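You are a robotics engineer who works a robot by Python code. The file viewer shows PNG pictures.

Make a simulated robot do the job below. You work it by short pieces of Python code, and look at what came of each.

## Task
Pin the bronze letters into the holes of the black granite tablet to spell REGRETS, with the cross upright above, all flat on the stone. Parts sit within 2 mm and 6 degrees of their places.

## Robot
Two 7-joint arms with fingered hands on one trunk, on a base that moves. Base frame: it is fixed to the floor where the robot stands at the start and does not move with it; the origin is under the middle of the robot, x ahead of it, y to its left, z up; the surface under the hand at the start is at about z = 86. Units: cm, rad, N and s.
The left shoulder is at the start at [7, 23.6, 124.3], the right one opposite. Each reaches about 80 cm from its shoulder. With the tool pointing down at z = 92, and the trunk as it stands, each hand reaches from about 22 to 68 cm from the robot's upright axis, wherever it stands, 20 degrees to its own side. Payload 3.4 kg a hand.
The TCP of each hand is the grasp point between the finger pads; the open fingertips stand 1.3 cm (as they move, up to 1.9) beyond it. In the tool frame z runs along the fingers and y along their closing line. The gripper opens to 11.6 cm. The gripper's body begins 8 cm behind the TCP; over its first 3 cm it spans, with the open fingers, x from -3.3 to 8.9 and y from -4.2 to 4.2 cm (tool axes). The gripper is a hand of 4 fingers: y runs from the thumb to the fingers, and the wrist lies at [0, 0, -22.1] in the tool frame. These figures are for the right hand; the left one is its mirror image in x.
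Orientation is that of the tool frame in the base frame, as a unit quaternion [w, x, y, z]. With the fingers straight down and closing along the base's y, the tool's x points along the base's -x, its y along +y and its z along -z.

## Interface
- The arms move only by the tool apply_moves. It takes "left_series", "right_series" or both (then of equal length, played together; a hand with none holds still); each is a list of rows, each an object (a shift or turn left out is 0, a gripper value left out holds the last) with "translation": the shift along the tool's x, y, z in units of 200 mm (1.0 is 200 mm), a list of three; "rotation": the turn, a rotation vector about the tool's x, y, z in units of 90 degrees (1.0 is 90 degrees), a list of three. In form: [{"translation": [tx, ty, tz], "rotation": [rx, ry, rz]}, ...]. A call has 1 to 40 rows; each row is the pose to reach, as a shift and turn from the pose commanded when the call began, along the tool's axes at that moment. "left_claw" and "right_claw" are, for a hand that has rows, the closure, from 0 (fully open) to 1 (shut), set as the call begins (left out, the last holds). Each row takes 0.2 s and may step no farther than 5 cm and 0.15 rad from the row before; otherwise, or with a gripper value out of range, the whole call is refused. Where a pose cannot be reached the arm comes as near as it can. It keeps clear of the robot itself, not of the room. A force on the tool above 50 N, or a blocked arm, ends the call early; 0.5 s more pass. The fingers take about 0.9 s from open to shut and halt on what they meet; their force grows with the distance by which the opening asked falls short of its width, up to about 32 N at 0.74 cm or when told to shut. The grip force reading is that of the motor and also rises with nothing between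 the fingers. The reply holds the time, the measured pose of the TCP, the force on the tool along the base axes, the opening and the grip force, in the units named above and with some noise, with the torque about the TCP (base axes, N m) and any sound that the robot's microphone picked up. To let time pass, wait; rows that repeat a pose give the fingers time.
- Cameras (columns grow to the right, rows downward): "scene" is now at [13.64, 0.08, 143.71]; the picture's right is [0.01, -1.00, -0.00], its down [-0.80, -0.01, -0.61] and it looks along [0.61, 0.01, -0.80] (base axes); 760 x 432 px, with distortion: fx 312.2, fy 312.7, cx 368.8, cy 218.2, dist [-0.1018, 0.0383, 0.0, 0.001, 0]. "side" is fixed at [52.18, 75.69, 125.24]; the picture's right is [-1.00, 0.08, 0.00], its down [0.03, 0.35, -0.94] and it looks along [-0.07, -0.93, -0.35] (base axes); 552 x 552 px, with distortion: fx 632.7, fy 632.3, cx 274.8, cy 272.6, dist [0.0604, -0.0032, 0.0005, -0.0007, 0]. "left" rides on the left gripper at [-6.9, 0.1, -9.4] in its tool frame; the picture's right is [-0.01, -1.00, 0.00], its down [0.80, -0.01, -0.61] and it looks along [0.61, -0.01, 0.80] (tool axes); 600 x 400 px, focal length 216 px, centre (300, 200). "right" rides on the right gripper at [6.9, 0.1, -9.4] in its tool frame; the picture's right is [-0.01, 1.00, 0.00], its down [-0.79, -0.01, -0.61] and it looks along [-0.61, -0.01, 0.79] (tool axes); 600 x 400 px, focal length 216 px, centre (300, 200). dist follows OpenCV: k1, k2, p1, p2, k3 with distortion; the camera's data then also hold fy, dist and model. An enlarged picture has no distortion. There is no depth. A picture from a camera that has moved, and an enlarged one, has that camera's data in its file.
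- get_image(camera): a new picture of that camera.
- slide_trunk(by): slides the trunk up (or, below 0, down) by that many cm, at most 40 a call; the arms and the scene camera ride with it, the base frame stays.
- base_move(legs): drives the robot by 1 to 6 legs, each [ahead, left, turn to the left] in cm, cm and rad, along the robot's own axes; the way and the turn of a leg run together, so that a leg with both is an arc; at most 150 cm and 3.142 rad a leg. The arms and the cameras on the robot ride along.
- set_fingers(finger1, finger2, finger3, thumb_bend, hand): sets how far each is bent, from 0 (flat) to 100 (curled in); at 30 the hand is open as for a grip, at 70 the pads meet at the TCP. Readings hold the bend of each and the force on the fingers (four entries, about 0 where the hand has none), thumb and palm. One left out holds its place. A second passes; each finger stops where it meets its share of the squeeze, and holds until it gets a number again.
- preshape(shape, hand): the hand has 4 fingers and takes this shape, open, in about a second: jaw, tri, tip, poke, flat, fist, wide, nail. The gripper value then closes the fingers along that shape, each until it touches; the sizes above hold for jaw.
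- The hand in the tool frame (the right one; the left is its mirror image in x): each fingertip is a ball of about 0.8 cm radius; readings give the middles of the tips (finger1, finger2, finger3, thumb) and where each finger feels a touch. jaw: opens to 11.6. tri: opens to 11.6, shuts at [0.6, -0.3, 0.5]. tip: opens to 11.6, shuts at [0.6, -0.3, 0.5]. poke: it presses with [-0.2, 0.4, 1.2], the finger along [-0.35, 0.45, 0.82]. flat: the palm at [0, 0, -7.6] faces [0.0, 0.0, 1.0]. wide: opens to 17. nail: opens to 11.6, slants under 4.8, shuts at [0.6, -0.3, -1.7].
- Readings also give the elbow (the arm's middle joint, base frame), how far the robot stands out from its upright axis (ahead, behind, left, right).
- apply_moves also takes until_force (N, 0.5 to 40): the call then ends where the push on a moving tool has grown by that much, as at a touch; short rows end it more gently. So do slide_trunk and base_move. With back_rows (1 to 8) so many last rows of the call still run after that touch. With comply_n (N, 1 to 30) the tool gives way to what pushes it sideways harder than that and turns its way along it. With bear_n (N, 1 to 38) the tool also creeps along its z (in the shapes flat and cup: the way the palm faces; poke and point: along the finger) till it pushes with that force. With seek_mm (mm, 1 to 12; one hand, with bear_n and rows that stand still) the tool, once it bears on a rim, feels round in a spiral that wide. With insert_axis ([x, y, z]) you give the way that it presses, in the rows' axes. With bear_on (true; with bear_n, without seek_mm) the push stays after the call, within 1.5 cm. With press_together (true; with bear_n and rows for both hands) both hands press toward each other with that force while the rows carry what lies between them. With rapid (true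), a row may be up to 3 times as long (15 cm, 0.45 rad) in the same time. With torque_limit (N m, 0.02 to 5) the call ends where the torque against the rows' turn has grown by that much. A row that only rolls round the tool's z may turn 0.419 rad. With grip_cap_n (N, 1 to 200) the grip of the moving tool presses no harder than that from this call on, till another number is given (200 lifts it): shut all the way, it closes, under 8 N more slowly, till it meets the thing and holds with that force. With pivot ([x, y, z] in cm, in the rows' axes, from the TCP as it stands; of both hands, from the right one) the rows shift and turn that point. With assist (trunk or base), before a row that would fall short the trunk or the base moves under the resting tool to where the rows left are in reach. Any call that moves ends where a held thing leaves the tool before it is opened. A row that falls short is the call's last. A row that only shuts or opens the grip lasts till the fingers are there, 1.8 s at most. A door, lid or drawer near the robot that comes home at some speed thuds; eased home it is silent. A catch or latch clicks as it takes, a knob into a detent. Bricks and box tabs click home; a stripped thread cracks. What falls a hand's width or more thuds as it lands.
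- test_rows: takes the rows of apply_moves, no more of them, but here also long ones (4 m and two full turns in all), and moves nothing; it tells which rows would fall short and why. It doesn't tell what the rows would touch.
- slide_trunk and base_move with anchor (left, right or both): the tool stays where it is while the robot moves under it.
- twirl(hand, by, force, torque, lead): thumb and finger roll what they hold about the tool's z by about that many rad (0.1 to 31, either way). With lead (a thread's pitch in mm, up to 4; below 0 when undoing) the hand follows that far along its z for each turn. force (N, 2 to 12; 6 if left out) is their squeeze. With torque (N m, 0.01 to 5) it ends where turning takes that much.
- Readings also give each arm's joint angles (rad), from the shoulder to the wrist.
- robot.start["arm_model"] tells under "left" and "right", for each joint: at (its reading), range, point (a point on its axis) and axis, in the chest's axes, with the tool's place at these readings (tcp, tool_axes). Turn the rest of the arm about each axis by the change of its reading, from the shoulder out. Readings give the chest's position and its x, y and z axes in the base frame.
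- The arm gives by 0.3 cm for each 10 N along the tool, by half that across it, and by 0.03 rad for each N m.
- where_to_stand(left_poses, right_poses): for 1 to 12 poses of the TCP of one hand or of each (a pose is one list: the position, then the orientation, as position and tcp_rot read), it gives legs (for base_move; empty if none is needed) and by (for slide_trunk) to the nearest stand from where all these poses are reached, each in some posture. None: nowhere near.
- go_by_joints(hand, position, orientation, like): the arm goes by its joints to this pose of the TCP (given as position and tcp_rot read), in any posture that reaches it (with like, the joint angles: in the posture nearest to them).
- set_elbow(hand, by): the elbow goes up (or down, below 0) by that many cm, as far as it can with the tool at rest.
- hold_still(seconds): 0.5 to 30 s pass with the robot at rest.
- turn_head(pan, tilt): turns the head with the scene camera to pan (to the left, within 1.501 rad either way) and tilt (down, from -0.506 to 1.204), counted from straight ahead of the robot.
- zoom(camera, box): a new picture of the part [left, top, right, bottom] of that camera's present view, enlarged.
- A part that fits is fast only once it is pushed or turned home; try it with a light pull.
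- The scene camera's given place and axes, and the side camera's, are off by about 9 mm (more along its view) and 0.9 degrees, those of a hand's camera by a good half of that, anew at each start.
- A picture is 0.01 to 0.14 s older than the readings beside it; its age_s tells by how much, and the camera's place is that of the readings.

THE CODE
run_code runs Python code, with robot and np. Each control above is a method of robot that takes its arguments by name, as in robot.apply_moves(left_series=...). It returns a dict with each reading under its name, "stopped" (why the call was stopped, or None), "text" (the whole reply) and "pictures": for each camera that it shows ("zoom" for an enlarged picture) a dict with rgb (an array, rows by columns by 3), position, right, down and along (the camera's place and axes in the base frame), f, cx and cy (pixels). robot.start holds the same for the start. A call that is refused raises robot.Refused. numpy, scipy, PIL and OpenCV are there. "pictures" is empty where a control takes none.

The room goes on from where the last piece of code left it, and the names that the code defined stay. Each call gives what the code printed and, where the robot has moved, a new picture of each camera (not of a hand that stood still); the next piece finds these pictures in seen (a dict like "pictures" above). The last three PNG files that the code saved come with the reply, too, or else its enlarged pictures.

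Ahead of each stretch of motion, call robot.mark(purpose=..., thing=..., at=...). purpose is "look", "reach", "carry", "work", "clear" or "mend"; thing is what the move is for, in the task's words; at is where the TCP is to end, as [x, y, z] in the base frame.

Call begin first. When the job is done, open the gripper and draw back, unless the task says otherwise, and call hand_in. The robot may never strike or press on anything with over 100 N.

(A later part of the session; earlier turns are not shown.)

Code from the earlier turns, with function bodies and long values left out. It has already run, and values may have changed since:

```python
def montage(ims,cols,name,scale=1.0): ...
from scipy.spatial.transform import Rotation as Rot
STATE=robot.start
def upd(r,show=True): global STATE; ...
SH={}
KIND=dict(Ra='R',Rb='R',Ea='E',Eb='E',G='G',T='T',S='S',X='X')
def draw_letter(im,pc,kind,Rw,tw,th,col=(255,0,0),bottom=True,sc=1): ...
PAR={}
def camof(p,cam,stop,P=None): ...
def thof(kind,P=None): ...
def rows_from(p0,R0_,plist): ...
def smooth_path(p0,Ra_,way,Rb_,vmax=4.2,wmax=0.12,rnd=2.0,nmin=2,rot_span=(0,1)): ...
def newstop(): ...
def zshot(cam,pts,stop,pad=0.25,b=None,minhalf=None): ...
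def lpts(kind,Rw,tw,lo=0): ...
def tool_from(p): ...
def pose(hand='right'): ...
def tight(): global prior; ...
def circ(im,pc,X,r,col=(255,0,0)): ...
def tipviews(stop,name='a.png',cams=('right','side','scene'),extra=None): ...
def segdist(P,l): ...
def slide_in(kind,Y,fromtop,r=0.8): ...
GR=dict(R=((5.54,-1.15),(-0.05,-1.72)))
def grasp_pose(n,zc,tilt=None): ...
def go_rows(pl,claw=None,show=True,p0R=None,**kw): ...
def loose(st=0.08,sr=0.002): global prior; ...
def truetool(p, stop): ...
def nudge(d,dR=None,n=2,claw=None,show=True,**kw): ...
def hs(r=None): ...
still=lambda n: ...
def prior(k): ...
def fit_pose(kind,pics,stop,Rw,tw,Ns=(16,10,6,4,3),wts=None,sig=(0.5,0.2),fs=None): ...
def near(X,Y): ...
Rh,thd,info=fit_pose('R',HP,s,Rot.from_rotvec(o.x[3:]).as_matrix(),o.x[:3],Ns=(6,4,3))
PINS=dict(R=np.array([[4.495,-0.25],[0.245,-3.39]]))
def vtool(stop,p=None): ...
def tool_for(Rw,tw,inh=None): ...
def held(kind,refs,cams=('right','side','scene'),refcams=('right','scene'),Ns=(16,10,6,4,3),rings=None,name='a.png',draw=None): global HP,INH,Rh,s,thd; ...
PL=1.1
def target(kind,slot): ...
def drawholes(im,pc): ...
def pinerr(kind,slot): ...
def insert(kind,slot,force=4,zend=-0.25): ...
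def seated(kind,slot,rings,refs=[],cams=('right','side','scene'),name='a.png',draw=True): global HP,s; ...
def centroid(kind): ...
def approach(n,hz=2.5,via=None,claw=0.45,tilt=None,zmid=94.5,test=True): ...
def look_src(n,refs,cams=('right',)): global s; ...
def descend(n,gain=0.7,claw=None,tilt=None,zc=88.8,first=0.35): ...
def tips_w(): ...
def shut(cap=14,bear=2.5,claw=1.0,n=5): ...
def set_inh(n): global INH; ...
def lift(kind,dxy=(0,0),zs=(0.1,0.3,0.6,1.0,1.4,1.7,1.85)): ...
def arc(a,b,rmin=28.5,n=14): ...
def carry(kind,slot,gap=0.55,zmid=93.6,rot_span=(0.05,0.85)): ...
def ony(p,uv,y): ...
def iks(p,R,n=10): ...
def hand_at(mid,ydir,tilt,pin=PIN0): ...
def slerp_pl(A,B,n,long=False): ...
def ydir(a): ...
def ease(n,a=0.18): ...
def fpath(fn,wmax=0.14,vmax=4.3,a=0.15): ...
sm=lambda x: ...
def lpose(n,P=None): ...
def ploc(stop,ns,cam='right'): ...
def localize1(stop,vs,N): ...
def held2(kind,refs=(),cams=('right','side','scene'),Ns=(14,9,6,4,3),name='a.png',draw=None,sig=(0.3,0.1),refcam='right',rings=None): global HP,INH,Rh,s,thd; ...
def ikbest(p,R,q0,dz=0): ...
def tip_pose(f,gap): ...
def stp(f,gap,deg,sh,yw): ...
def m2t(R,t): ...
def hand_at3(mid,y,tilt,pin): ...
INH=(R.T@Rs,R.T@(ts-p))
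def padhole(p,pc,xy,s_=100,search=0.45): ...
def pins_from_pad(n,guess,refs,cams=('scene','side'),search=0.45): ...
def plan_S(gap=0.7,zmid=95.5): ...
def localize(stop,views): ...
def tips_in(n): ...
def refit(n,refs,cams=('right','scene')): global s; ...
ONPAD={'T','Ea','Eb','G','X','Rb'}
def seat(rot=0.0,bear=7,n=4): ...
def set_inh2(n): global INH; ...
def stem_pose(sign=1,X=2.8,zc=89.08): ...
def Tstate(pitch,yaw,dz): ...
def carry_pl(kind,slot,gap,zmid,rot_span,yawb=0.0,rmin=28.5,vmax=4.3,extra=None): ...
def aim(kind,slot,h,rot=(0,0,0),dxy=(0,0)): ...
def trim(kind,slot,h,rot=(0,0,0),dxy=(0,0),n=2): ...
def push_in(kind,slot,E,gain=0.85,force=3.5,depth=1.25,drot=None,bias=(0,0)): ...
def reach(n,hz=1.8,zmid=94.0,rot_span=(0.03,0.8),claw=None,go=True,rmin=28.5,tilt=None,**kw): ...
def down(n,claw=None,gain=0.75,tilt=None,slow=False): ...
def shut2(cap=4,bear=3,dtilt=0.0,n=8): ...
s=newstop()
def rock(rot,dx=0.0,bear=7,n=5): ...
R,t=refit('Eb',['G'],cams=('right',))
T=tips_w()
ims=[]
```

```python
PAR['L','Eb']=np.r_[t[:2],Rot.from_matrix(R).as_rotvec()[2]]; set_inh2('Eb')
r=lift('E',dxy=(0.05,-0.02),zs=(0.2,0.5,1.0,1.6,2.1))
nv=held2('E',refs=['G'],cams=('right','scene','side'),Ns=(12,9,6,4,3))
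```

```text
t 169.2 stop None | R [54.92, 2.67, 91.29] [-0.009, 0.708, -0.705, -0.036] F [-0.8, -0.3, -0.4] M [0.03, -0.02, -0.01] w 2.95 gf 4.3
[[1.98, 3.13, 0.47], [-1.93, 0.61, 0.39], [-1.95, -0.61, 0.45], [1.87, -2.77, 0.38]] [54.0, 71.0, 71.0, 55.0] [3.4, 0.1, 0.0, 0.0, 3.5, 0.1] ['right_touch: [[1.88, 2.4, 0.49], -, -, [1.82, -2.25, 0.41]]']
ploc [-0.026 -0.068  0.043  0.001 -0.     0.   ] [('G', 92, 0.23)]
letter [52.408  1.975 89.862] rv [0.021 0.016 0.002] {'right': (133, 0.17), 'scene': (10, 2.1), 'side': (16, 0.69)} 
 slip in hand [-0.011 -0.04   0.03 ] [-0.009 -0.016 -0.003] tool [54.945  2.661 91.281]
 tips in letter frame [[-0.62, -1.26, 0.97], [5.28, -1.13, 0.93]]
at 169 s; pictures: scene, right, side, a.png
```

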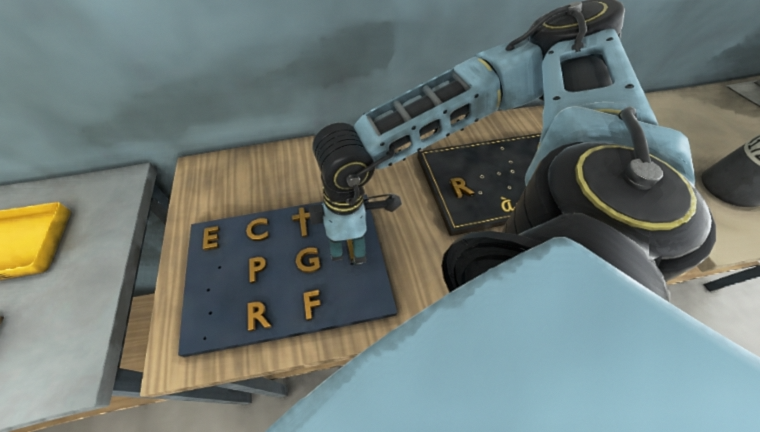

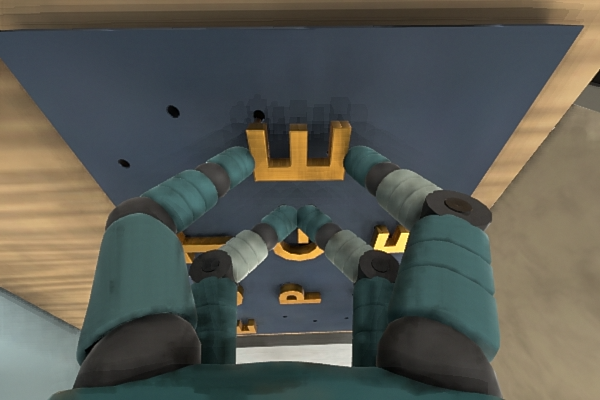

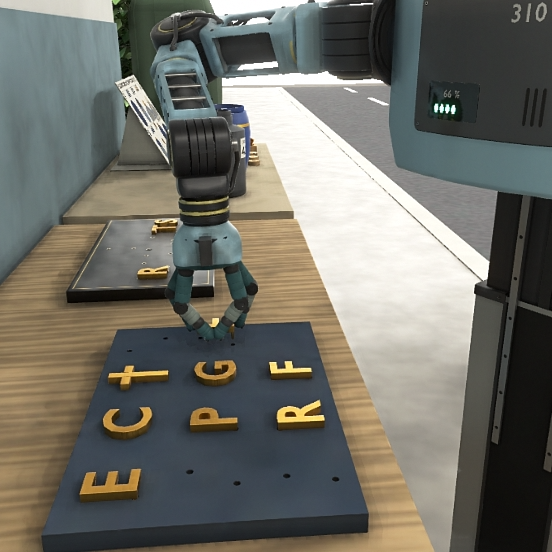

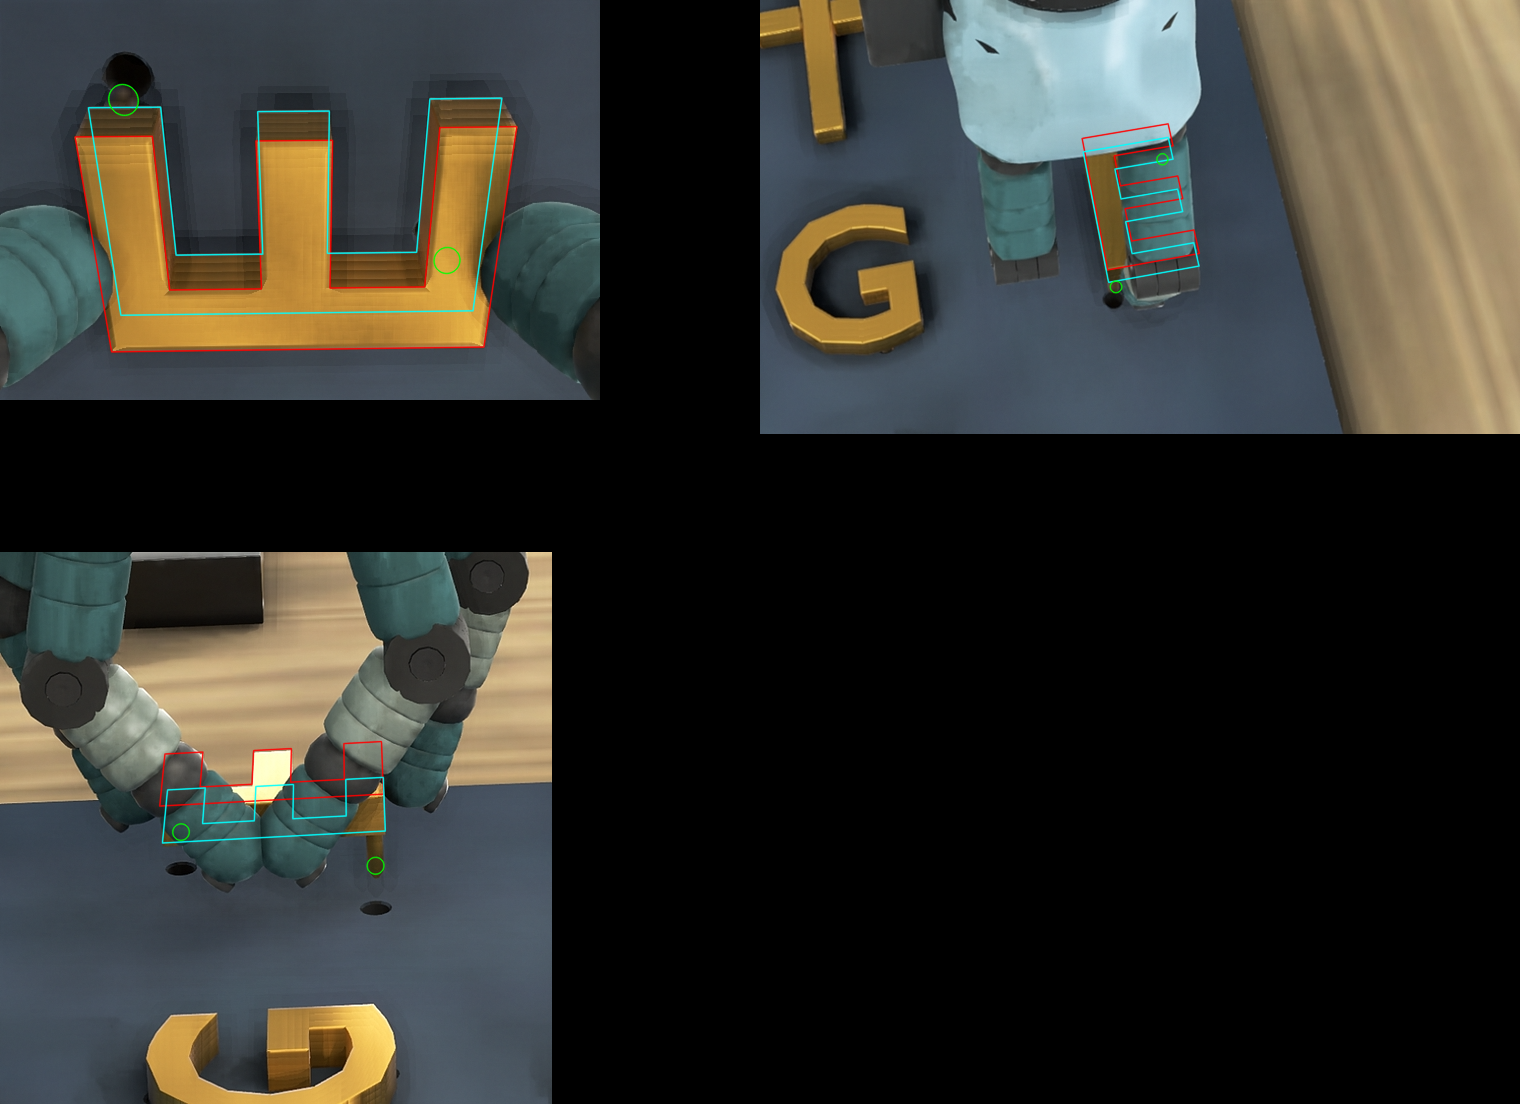

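```python
pt,Rt,pl=carry_pl('E','E2',0.5,93.2,(0.05,0.85),0.0,27,vmax=4.8)
t=robot.test_rows(right_series=rows_from(pt,Rt,pl))['text']; print(len(pl),t[:300])
if t.startswith('every row'):
    robot.mark(purpose='carry',thing='bronze letter E',at=[float(x) for x in pl[-1][0]])
    r=go_rows(pl,p0R=(pt,Rt)); hs(); print(r['right_joint angles'],'out of reach' in r['text'])
    nv=held2('E',refs=['T1'],cams=('right','side'),Ns=(20,14,9,6,4,3),rings=[['E2t'],['R2b'],['R2t'],['Gb'],['Gt']],draw=drawholes,sig=(0.3,0.2))
    E=pinerr('E','E2')
```

```text
14 every row is in reach
right fingertips at the last pose, as now bent (base frame): [[63.1, -45.2, 90.5], [65.5, -41.4, 90.7], [66.7, -41.4, 90.6], [69.0, -45.1, 90.4]]
t 173.2 stop None | R [66.03, -43.19, 90.93] [-0.005, 0.713, -0.7, -0.023] F [-1.1, -1.3, -0.6] M [-0.01, 0.01, 0.03] w 2.94 gf 4.5
[[1.98, 3.13, 0.47], [-1.93, 0.61, 0.39], [-1.95, -0.61, 0.45], [1.87, -2.77, 0.38]] [54.0, 71.0, 71.0, 55.0] [3.2, 0.1, 0.0, 0.0, 3.4, 0.0] ['right_touch: [[2.01, 2.49, 0.6], -, -, [1.88, -2.22, 0.52]]']
[1.635, 2.149, -1.97, 1.491, -1.539, 1.25, -0.072] False
rings ['E2t', 'R2b', 'Xb', 'E1t']
loc right [0.0875, -0.0393, -0.027, -0.0002, -0.0004, 0.0009] ring res px [('E2t', [0.7, 0.2]), ('R2b', [0.4, -0.9]), ('Xb', [-0.3, 0.3]), ('E1t', [-1.0, 0.3])]
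ploc [ 0.094 -0.031 -0.018  0.     0.     0.001] [('T1', 76, 0.19)]
loc right [0.0956, -0.0395, -0.019, -0.0003, -0.0009, 0.0012] ring res px [('E2t', [0.0, -0.1]), ('R2b', [0.3, -1.1]), ('Xb', [-0.5, 0.4]), ('E1t', [-0.8, 0.4])]
letter [ 63.522 -43.99   89.426] rv [0.028 0.001 0.014] {'right': (135, 0.2), 'side': (20, 0.48)} 
 slip in hand [-0.014 -0.027  0.051] [ 0.003 -0.028 -0.   ] tool [ 66.006 -43.275  90.871]
 tips in letter frame [[-0.64, -1.26, 1.02], [5.26, -1.14, 0.96]]
pin tips - holes [[-0.126, 0.25, 0.236], [-0.117, 0.24, 0.304]]
at 173 s; pictures: scene, right, side, a.png
```

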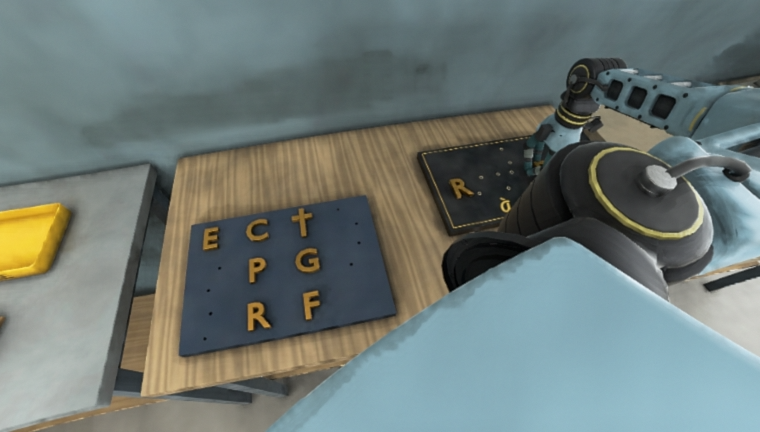

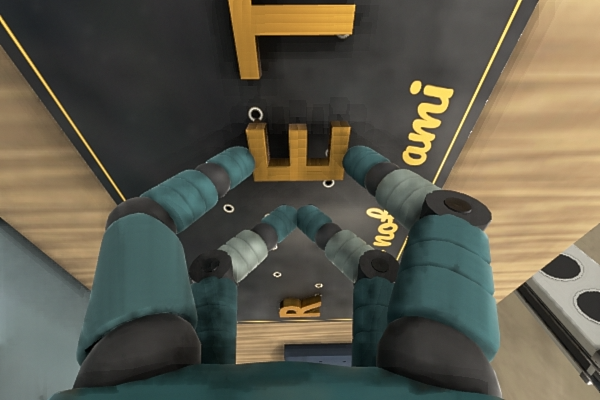

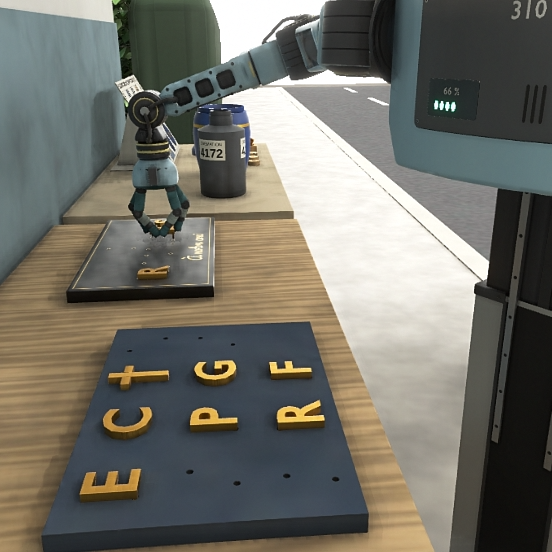

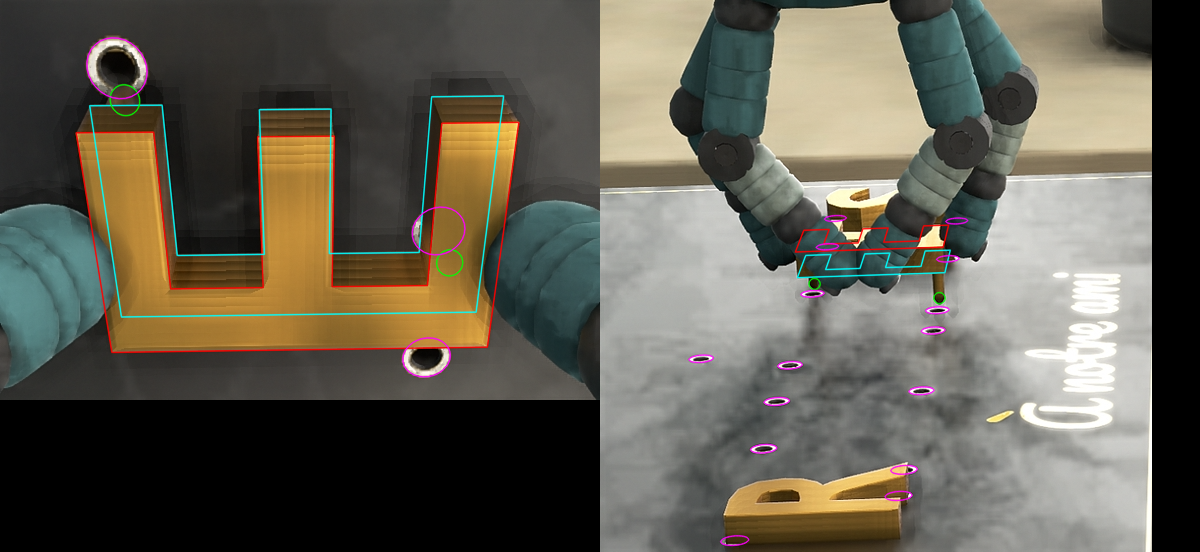

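```python
r=trim('E','E2',0.24,rot=(0.005,0,0),dxy=(-0.02,0.02),n=2)
nv=held2('E',refs=['T1'],cams=('right','side'),Ns=(9,6,4,3),rings=[['E2t'],['R2b'],['R2t'],['Gb'],['Gt']],draw=drawholes,sig=(0.3,0.2))
E=pinerr('E','E2')
```

```text
move [ 0.099 -0.167 -0.077] [-0.023 -0.001 -0.001]
t 174.0 stop None | R [66.39, -43.48, 90.78] [-0.001, 0.712, -0.702, -0.013] F [0.4, 0.3, -1.1] M [0.0, 0.01, 0.01] w 2.94 gf 3.6
[[1.98, 3.13, 0.47], [-1.93, 0.61, 0.39], [-1.95, -0.61, 0.45], [1.87, -2.77, 0.38]] [54.0, 71.0, 71.0, 55.0] [3.2, 0.0, 0.1, 0.0, 3.3, 0.0] ['right_touch: [[1.85, 2.45, 0.61], -, -, [1.9, -2.18, 0.48]]']
rings ['E2t', 'R2b', 'Xb', 'E1t', 'Gt']
loc right [-0.0455, -0.1037, -0.0532, 0.0006, -0.0002, -0.0004] ring res px [('E2t', [-0.3, -0.5]), ('R2b', [-0.2, -0.2]), ('Xb', [0.5, 0.3]), ('E1t', [-0.0, 0.2]), ('Gt', [-0.0, 0.0])]
ploc [-0.046 -0.091 -0.04   0.001 -0.    -0.   ] [('T1', 77, 0.14)]
loc right [-0.0479, -0.1095, -0.0299, 0.0002, -0.0003, -0.0004] ring res px [('E2t', [-0.5, -1.5]), ('R2b', [0.4, -0.4]), ('Xb', [0.1, 0.3]), ('E1t', [0.0, 0.4]), ('Gt', [0.0, 0.2])]
letter [ 63.802 -44.198  89.336] rv [ 0.007 -0.005  0.011] {'right': (138, 0.19), 'side': (24, 0.31)} 
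 slip in hand [0.    0.001 0.   ] [ 0.001 -0.001  0.   ] tool [ 66.279 -43.46   90.78 ]
 tips in letter frame [[-0.64, -1.26, 1.02], [5.26, -1.13, 0.95]]
pin tips - holes [[0.155, 0.007, 0.225], [0.17, 0.008, 0.22]]
at 174 s; pictures: scene, side, a.png
```

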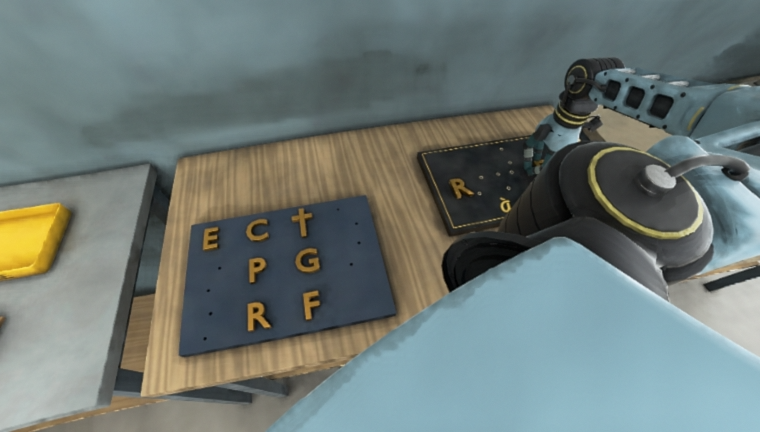

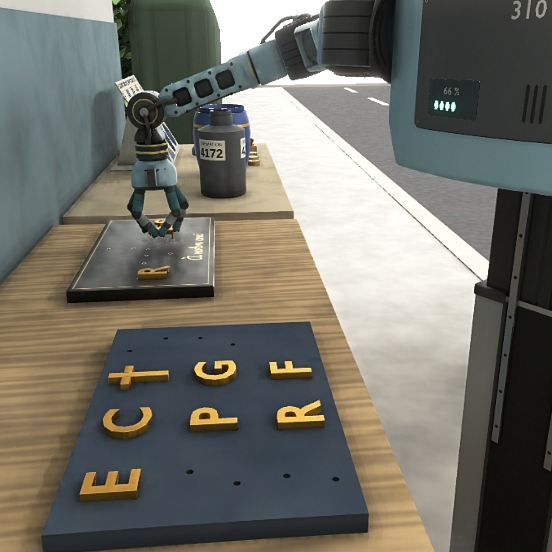

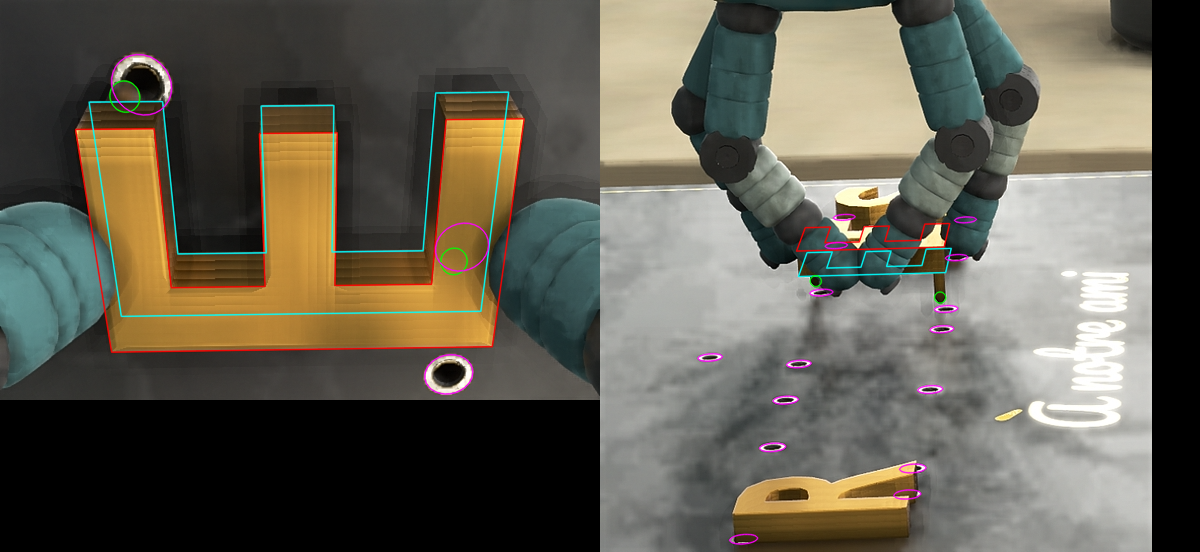

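```python
r=push_in('E','E2',E,gain=0.8,force=3.5,depth=1.3)
nv=held2('E',refs=['T1'],cams=('right','side'),Ns=(12,9,6,4,3),rings=[['R2b'],['R2t'],['Gb'],['Gt']],draw=drawholes,sig=(0.3,0.2))
E=pinerr('E','E2')
```

```text
t 176.8 stop None | R [66.28, -43.48, 89.35] [0.001, 0.712, -0.702, -0.014] F [0.5, 0.6, -0.1] M [-0.01, 0.04, -0.01] w 2.94 gf 4.3
[[1.98, 3.13, 0.47], [-1.93, 0.61, 0.39], [-1.95, -0.61, 0.45], [1.87, -2.77, 0.38]] [54.0, 71.0, 71.0, 55.0] [3.5, 0.0, 0.1, 0.1, 3.4, 0.0] ['right_touch: [[1.92, 2.55, 0.52], -, -, [1.86, -2.22, 0.46]]']
rings ['R2b', 'Gb', 'E1t', 'Gt']
loc right [0.0708, -0.0862, -0.0961, -0.0001, 0.0002, 0.0001] ring res px [('R2b', [0.5, -0.8]), ('Gb', [0.4, 0.0]), ('E1t', [-0.6, 0.5]), ('Gt', [-0.2, 0.1])]
ploc [ 0.075 -0.092 -0.078  0.001  0.     0.   ] [('T1', 87, 0.15)]
loc right [0.0797, -0.0921, -0.0959, -0.0003, -0.0001, 0.0005] ring res px [('R2b', [0.1, -0.6]), ('Gb', [0.3, 0.1]), ('E1t', [-0.4, 0.5]), ('Gt', [-0.3, 0.3])]
letter [ 63.603 -44.242  88.007] rv [-0.001 -0.004  0.014] {'right': (133, 0.15), 'side': (21, 0.55)} 
 slip in hand [-0.005 -0.002 -0.003] [-0.002  0.008 -0.002] tool [ 66.08  -43.496  89.458]
 tips in letter frame [[-0.65, -1.27, 1.01], [5.26, -1.15, 0.96]]
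pin tips - holes [[-0.038, -0.033, -1.086], [-0.029, -0.045, -1.107]]
at 177 s; pictures: scene, right, side, a.png
```

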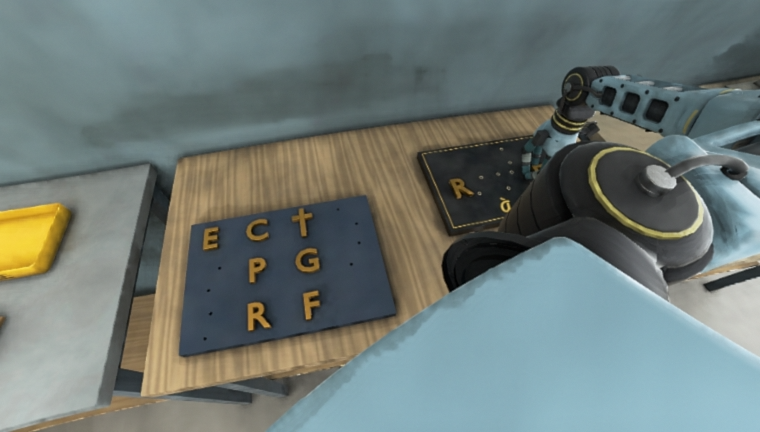

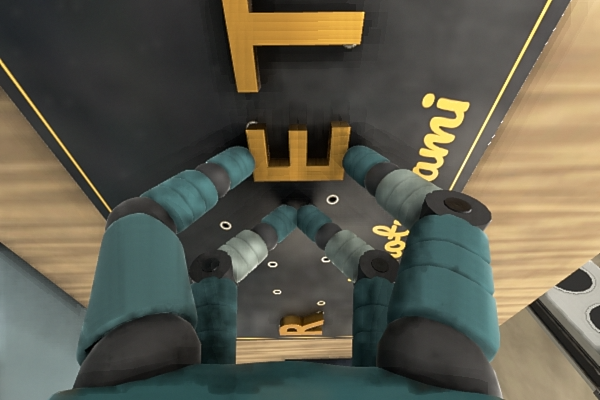

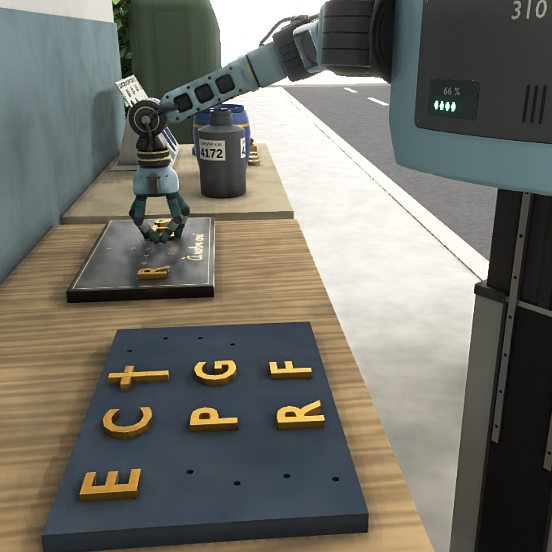

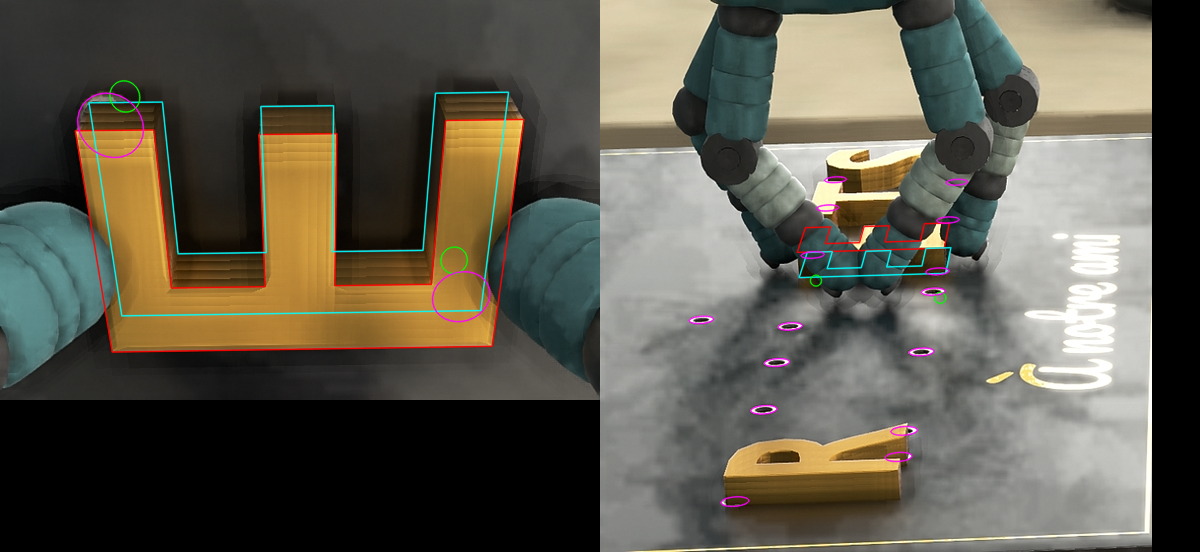

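```python
KIND['E2']='E'; PAR['L','E2']=np.r_[thd[:2],Rot.from_matrix(Rh).as_rotvec()[2]]; ONPAD.discard('Eb')
PIN0=np.array([1.9,0.15,0.44]); TILT=np.radians(3.3); PITCH=0.022
def grasp_pose(n,zc,tilt=None):
    tilt=TILT if tilt is None else tilt
    Rw,tw=lpose(n); a,b=[Rw@np.r_[g,0]+tw for g in GR[KIND[n]]]
    y=(b-a)/np.linalg.norm(b-a); z=np.array([0,0,-1.]); R=np.c_[np.cross(y,z),y,z]@Rot.from_rotvec([-PITCH,0,0]).as_matrix()@Rot.from_rotvec([0,-tilt,0]).as_matrix()
    m=(a+b)/2; m[2]=zc
    return m-R@PIN0,R
GR['R']=((5.36,-1.0),(-0.62,-0.55)); GR['G']=((5.46,-2.68),(-0.62,-2.62)); GR['X']=((7.38,0),(-0.62,0))
def release_and_reach(kind,n,claw=0.5,hz=2.0,zmid=94.0,rmin=28.5,tilt=None,go=True):
    pg,Rg=grasp_pose(n,88.9,tilt); pt,Rt=vtool(s); ph=pg+[0,0,hz]; print('thumb-f1 dz',(Rg@np.array([0,-6,0]))[2])
    up=[(pt+[0,0,dz],Rt) for dz in (0,0.1,0.6,1.6)]; p1=up[-1][0]
    u=(ph-p1)/np.linalg.norm(ph-p1); a=p1+u*1.5; a[2]=zmid; b=ph-u*1.5; b[2]=zmid
    pl=smooth_path(p1,Rt,[a]+arc(a,b,rmin)+[b,ph],Rg,vmax=4.7,wmax=0.14,rnd=1.2,rot_span=(0.03,0.8))
    t=robot.test_rows(right_series=rows_from(pt,Rt,up+pl+[(pg,Rg)]))['text']; print(len(pl),t[:300])
    if not t.startswith('every row') or not go: return None
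    robot.mark(purpose='clear',thing='bronze letter '+kind,at=[float(x) for x in pt])
    r=go_rows(up[:1],p0R=(pt,Rt),claw=claw,grip_cap_n=8); hs()
    if r['right_grip_width']<5.2 or max(r['right_finger forces'])>1.0: print('not yet open'); return None
    robot.mark(purpose='reach',thing='bronze '+('cross' if KIND[n]=='X' else 'letter '+KIND[n]),at=[float(x) for x in pg])
    r=go_rows(up[2:]+pl[1:],p0R=(pt,Rt)); hs(); print(r['right_elbow'],r['right_joint angles'],'out of reach' in r['text']); return r
def side_check(ns,name='b.png'):
    ims=[]
    for n in ns:
        k=KIND[n]; Rw,tw=lpose(n); tw=tw.copy(); tw[2]=PAR['zt',][0]; p=zshot('side',lpts(k,Rw,tw,lo=-0.5),s,pad=0.4); pc=camof(p,'side',s)
        ims.append(draw_letter(np.array(p['rgb']).astype(np.uint8).copy(),pc,k,Rw,tw,thof(k)))
    montage(ims,2,name)
r=release_and_reach('E','Rb')
if r:
    nv,pt,Rt=look_src('Rb',['Rb']); pg,Rg=grasp_pose('Rb',88.9); print(pg-pt,Rot.from_matrix(Rg@Rt.T).as_rotvec()); side_check(['E2'])
```

```text
thumb-f1 dz -0.1319893522576786
19 every row is in reach
right fingertips at the last pose, as now bent (base frame): [[43.0, 20.8, 89.0], [45.8, 24.4, 89.3], [47.0, 24.3, 89.2], [48.9, 20.4, 89.0]]
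t 178.1 stop None | R [66.27, -43.49, 89.34] [0.001, 0.713, -0.701, -0.013] F [0.0, 0.4, -0.5] M [0.01, 0.02, 0.0] w 5.81 gf 0.0
[[1.82, 3.81, 0.52], [-1.91, 3.59, 0.51], [-1.9, -3.62, 0.49], [1.89, -3.73, 0.41]] [49.0, 51.0, 51.0, 50.0] [0.1, 0.0, 0.0, 0.0, 0.0, 0.1] []
t 183.2 stop None | R [46.19, 22.43, 91.63] [0.012, -0.681, 0.732, 0.029] F [-0.3, 0.5, -0.9] M [0.0, -0.02, 0.0] w 5.78 gf 0.0
[[1.94, 3.67, 0.46], [-1.91, 3.59, 0.51], [-1.9, -3.69, 0.59], [1.89, -3.73, 0.41]] [50.0, 51.0, 50.0, 50.0] [0.0, 0.0, 0.0, 0.0, 0.0, 0.0] []
[60.71, -5.22, 121.28] [1.449, 0.417, -1.808, 1.943, -1.805, 1.286, 2.246] False
right Rb [-5. -2.] 0.98 164 | 
loc right [0.0663, 0.0182, 0.0586, -0.0002, 0.0006, -0.0001] rms 0.129
[-0.014  0.068 -2.222] [ 0.001 -0.003 -0.002]
at 183 s; pictures: scene, right, side, b.png
```

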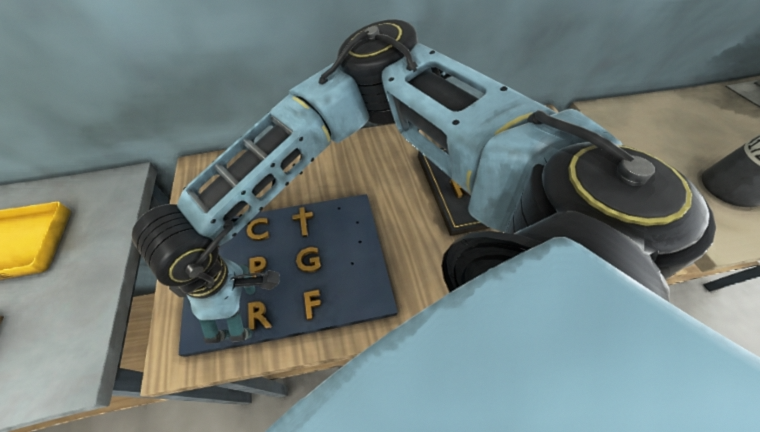

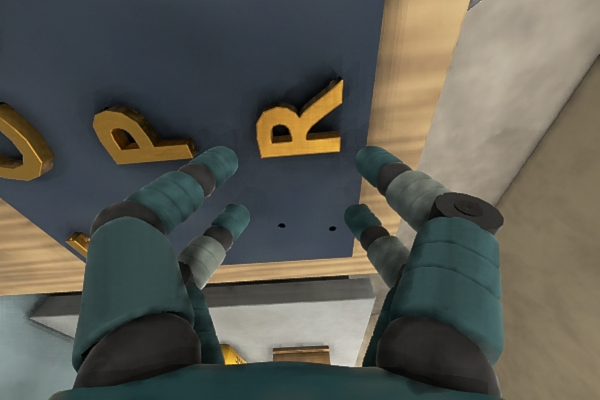

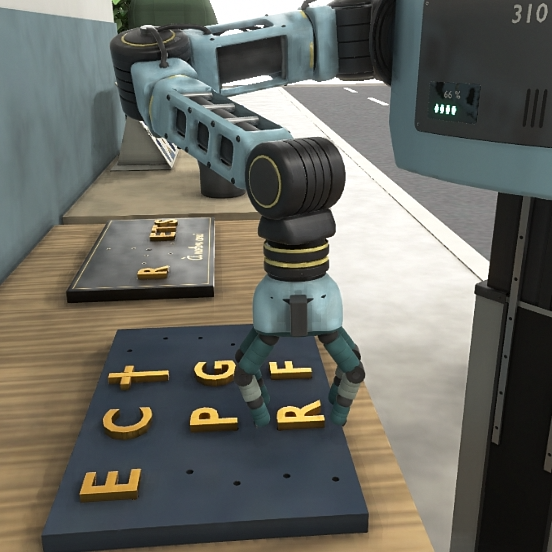

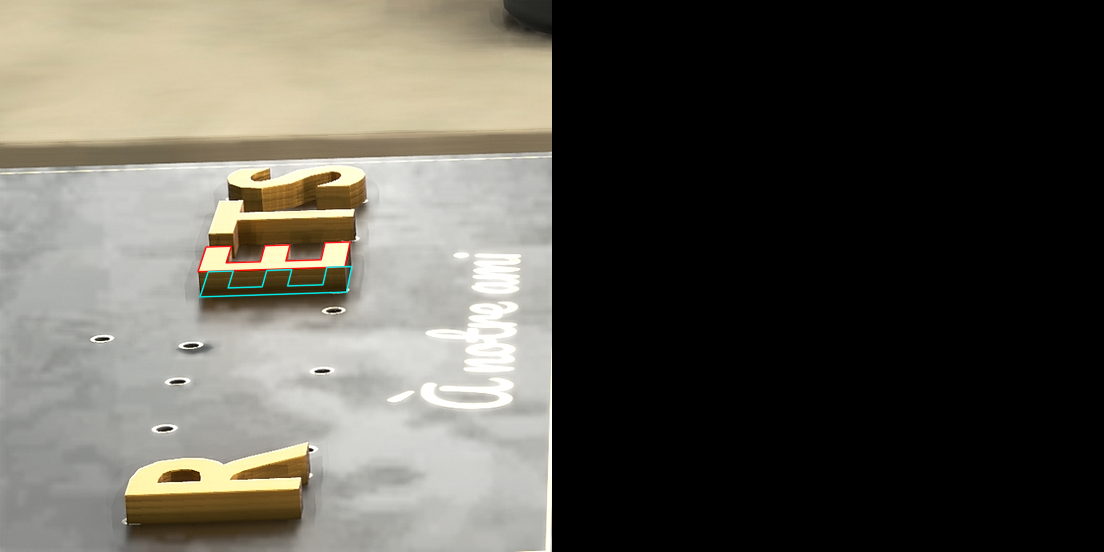

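```python
r=down('Rb')
s=newstop(); nv=ploc(s,['Rb']); tips_in('Rb'); print(tips_w()[:,2].round(2))
```

```text
t 185.4 stop stopped in row 8 (right hand): the force on the tool changed by as much as was asked; the commanded pose now lies on the row's line, as far along as the tool got | R [46.12, 22.57, 89.55] [0.015, -0.681, 0.732, 0.026] F [-0.9, -0.6, 3.5] M [-0.06, -0.08, -0.02] w 5.78 gf 0.0
[[1.94, 3.67, 0.46], [-1.91, 3.59, 0.51], [-1.9, -3.69, 0.59], [1.93, -3.74, 0.55]] [50.0, 51.0, 50.0, 50.0] [0.0, 0.1, 0.1, 0.0, 2.9, 0.0] ['right_touch: [-, -, -, [2.39, -4.07, 1.27]]']
ploc [-0.009 -0.027  0.063  0.     0.    -0.   ] [('Rb', 169, 0.21)]
tips in letter frame [[-1.06, -0.41, 1.05], [6.33, -0.94, 0.81]]
[89.05 89.2  88.97 88.81]
at 185 s; pictures: scene, right, side, 1199_zoom.png
```

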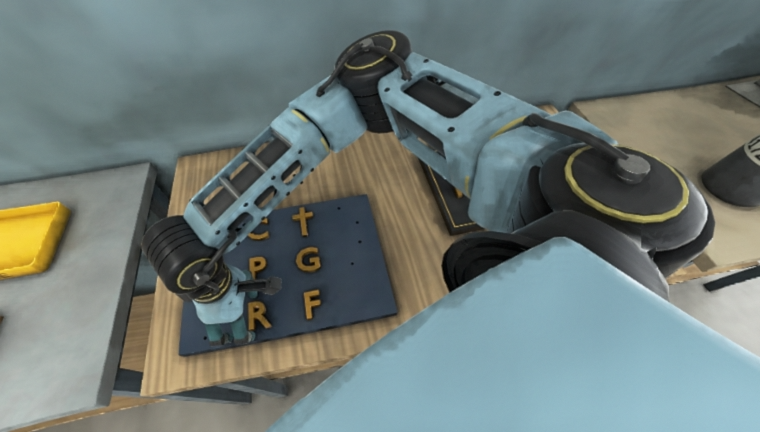

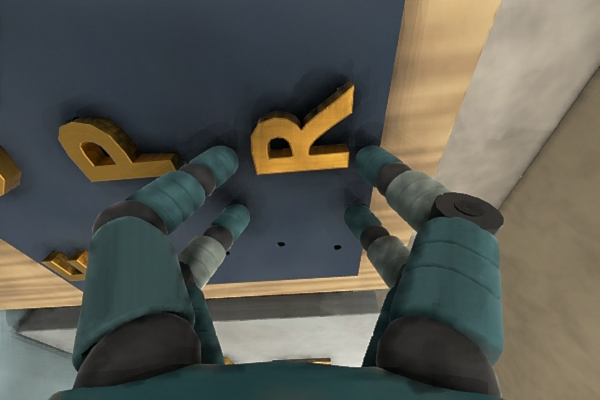

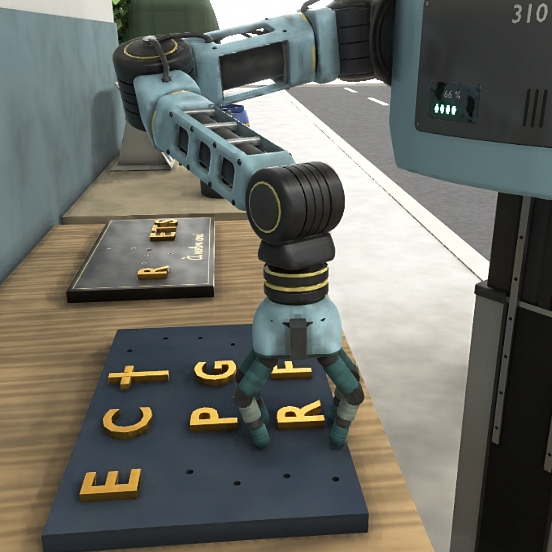

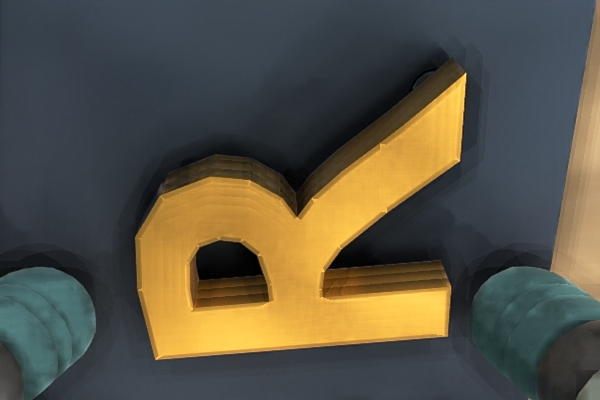

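```python
def shut2(cap=4,bear=3,dtilt=0.0,dxy=(0,0),n=12,dpitch=0.0):
    pt,Rt=vtool(s); T=tips_w(); c=(T[0]+T[3])/2; dR=Rot.from_rotvec(-Rt[:,1]*dtilt-Rt[:,0]*dpitch).as_matrix(); q=(c+dR@(pt-c)+np.r_[dxy,0],dR@Rt)
    r=go_rows([q]*2,p0R=(pt,Rt),bear_n=bear)
    r=upd(robot.apply_moves(right_series=still(n),right_claw=1.0,grip_cap_n=cap,bear_n=bear)); hs(); return r
r=shut2(dtilt=0.01,dxy=(-0.07,-0.1))
s=newstop(); ploc(s,['G','X','Ea'],'scene'); ploc(s,['Rb']); tips_in('Rb'); print(tips_w()[:,2].round(2))
Rw,tw=lpose('Rb'); HP={c:zshot(c,lpts('R',Rw,tw),s,pad=0.3) for c in ('scene','side')}
R,t,info=fit_pose('R',HP,s,Rw,tw,Ns=(14,9,6,4,3)); print('moved',t-tw,Rot.from_matrix(R@Rw.T).as_rotvec(),info)
```

```text
t 186.1 stop None | R [46.13, 22.47, 89.54] [0.02, -0.682, 0.731, 0.027] F [-0.2, 0.4, 3.6] M [-0.1, -0.14, 0.0] w 5.79 gf 0.1
t 189.4 stop None | R [46.26, 22.49, 89.43] [0.02, -0.682, 0.731, 0.027] F [1.9, -1.2, 2.5] M [-0.06, -0.11, 0.0] w 2.84 gf 3.9
[[1.89, 3.09, 0.49], [-1.9, 0.52, 0.4], [-1.87, -0.68, 0.34], [1.85, -2.88, 0.38]] [54.0, 71.0, 71.0, 55.0] [3.4, 0.0, 0.0, 0.0, 6.1, 0.1] ['right_touch: [[1.84, 2.46, 0.55], -, -, [2.2, -2.72, 0.93]]']
ploc [ 0.011  0.003 -0.003 -0.     0.    -0.   ] [('G', 167, 0.09), ('X', 120, 0.11)]
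ploc [ 0.042  0.029  0.003 -0.     0.001 -0.001] [('Rb', 142, 0.43)]
tips in letter frame [[-0.57, -0.51, 0.9], [5.39, -0.91, 0.93]]
[88.9  89.21 89.25 88.93]
moved [ 0.111 -0.013 -0.002] [-0.003  0.002 -0.007] {'scene': (136, 0.21), 'side': (71, 0.26)}
at 189 s; pictures: scene, right, side, 1212_zoom.png, 1216_zoom.png, 1218_zoom.png
```

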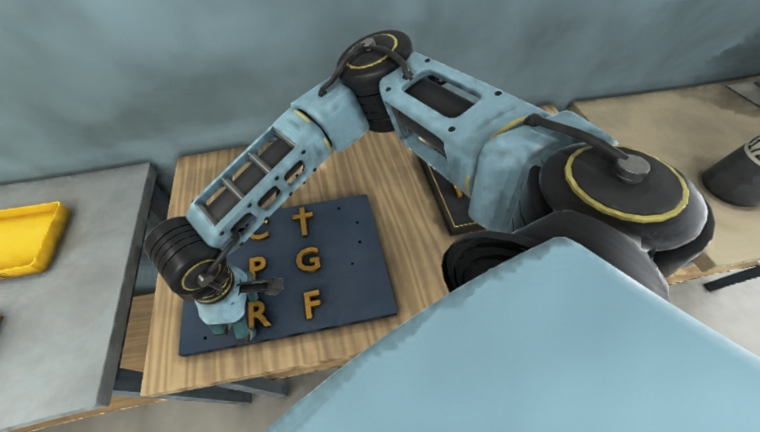

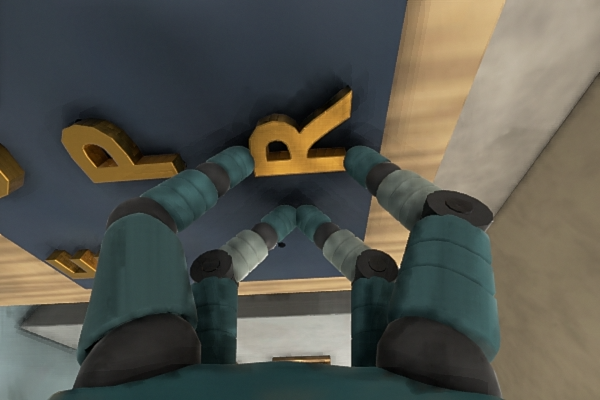

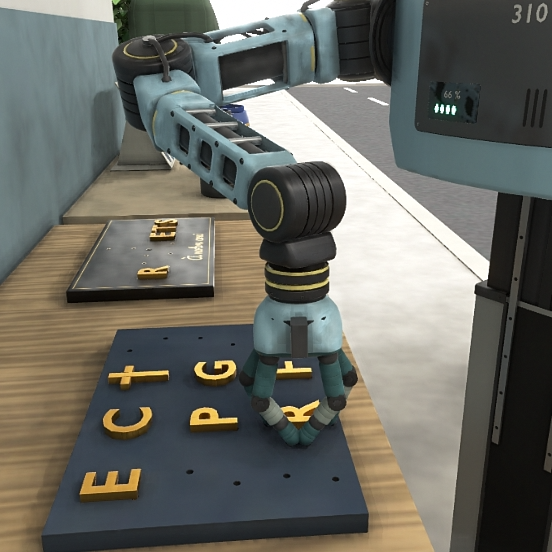

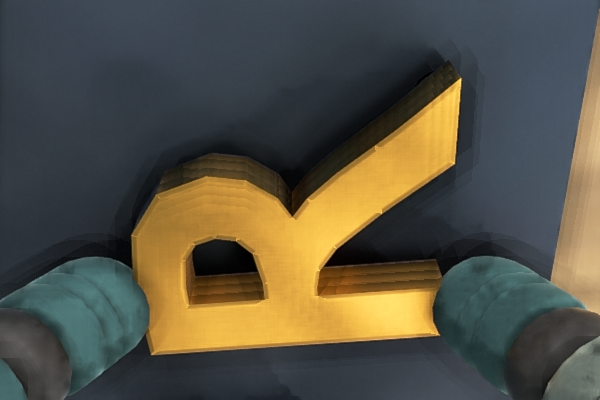

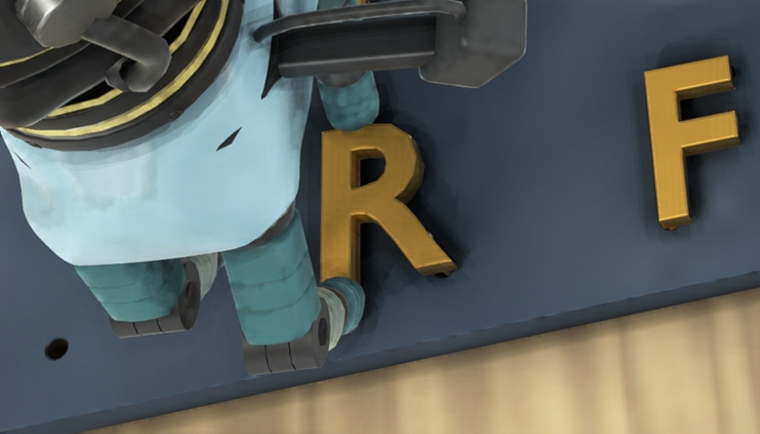

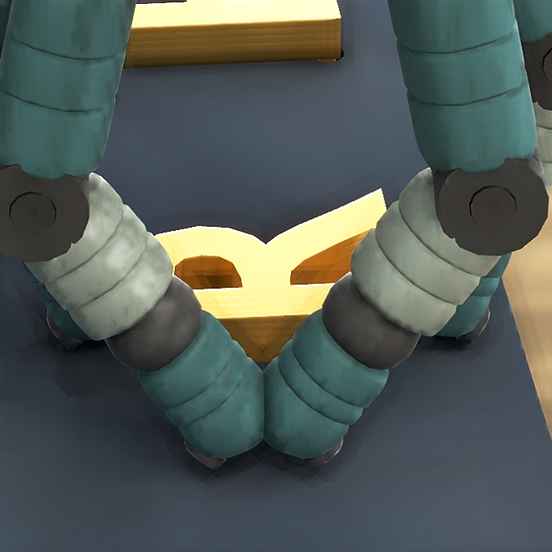

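```python
PAR['L','Rb']=np.r_[t[:2],Rot.from_matrix(R).as_rotvec()[2]]; ploc(s,['Rb']); set_inh2('Rb')
r=lift('R',dxy=(-0.06,0.0),zs=(0.15,0.45,0.95,1.55,2.05))
s=newstop(); ploc(s,['G','X'],'scene')
def held3(kind,Ns=(12,9,6,4,3),name='a.png'):
    """no reference in the hand camera: fixed cameras give the part's pose, the hand camera its pose in the hand"""
    global INH,Rh,thd,HP
    pt,Rt=vtool(s); Rh=Rt@INH[0]; thd=Rt@INH[1]+pt
    HP={c:zshot(c,lpts(kind,Rh,thd,lo=-1.8),s,pad=0.3) for c in ('right','scene','side')}
    Rh,thd,info=fit_pose(kind,{'right':HP['right']},s,Rh,thd,Ns=Ns,sig=(0.3,0.1))
    new=(Rt.T@Rh,Rt.T@(thd-pt)); cen=np.r_[SH[kind][0].mean(0),0.5]
    print('letter',thd,'rv',Rot.from_matrix(Rh).as_rotvec(),info,'\n slip in hand',new[0]@cen+new[1]-INH[0]@cen-INH[1],Rot.from_matrix(new[0]@INH[0].T).as_rotvec()); INH=new
    print(' tips in letter frame',[(INH[0].T@(np.array(STATE['right_fingertips'][i])-INH[1])).round(2).tolist() for i in(0,3)]); ims=[]
    for c in HP:
        pc=camof(HP[c],c,s); im=draw_letter(np.array(HP[c]['rgb']).astype(np.uint8).copy(),pc,kind,Rh,thd,thof(kind))
        for pn in PINS.get(kind,[]): circ(im,pc,Rh@np.r_[pn,-PL+0.18]+thd,0.18,(0,255,0))
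        ims.append(im)
    montage(ims,2,name)
held3('R')
```

```text
ploc [-0.046  0.019 -0.022 -0.    -0.    -0.   ] [('Rb', 142, 0.18)]
t 190.9 stop None | R [46.08, 22.34, 91.51] [0.02, -0.681, 0.731, 0.029] F [0.4, 0.9, -1.0] M [0.04, -0.03, -0.01] w 2.8 gf 3.8
[[1.89, 3.09, 0.49], [-1.9, 0.52, 0.4], [-1.87, -0.68, 0.34], [1.89, -2.81, 0.43]] [54.0, 71.0, 71.0, 55.0] [3.2, 0.0, 0.0, 0.1, 3.2, 0.0] ['right_touch: [[1.85, 2.41, 0.58], -, -, [1.98, -2.17, 0.5]]']
ploc [ 0.007 -0.001  0.008 -0.     0.    -0.   ] [('G', 167, 0.09), ('X', 120, 0.06)]
letter [43.492 21.473 89.988] rv [ 0.115 -0.018 -0.008] {'right': (135, 0.22)} 
 slip in hand [-0.053  0.007  0.215] [ 0.014 -0.113  0.003]
 tips in letter frame [[-0.57, -0.55, 1.02], [5.32, -0.92, 0.92]]
at 191 s; pictures: scene, right, side, a.png
```

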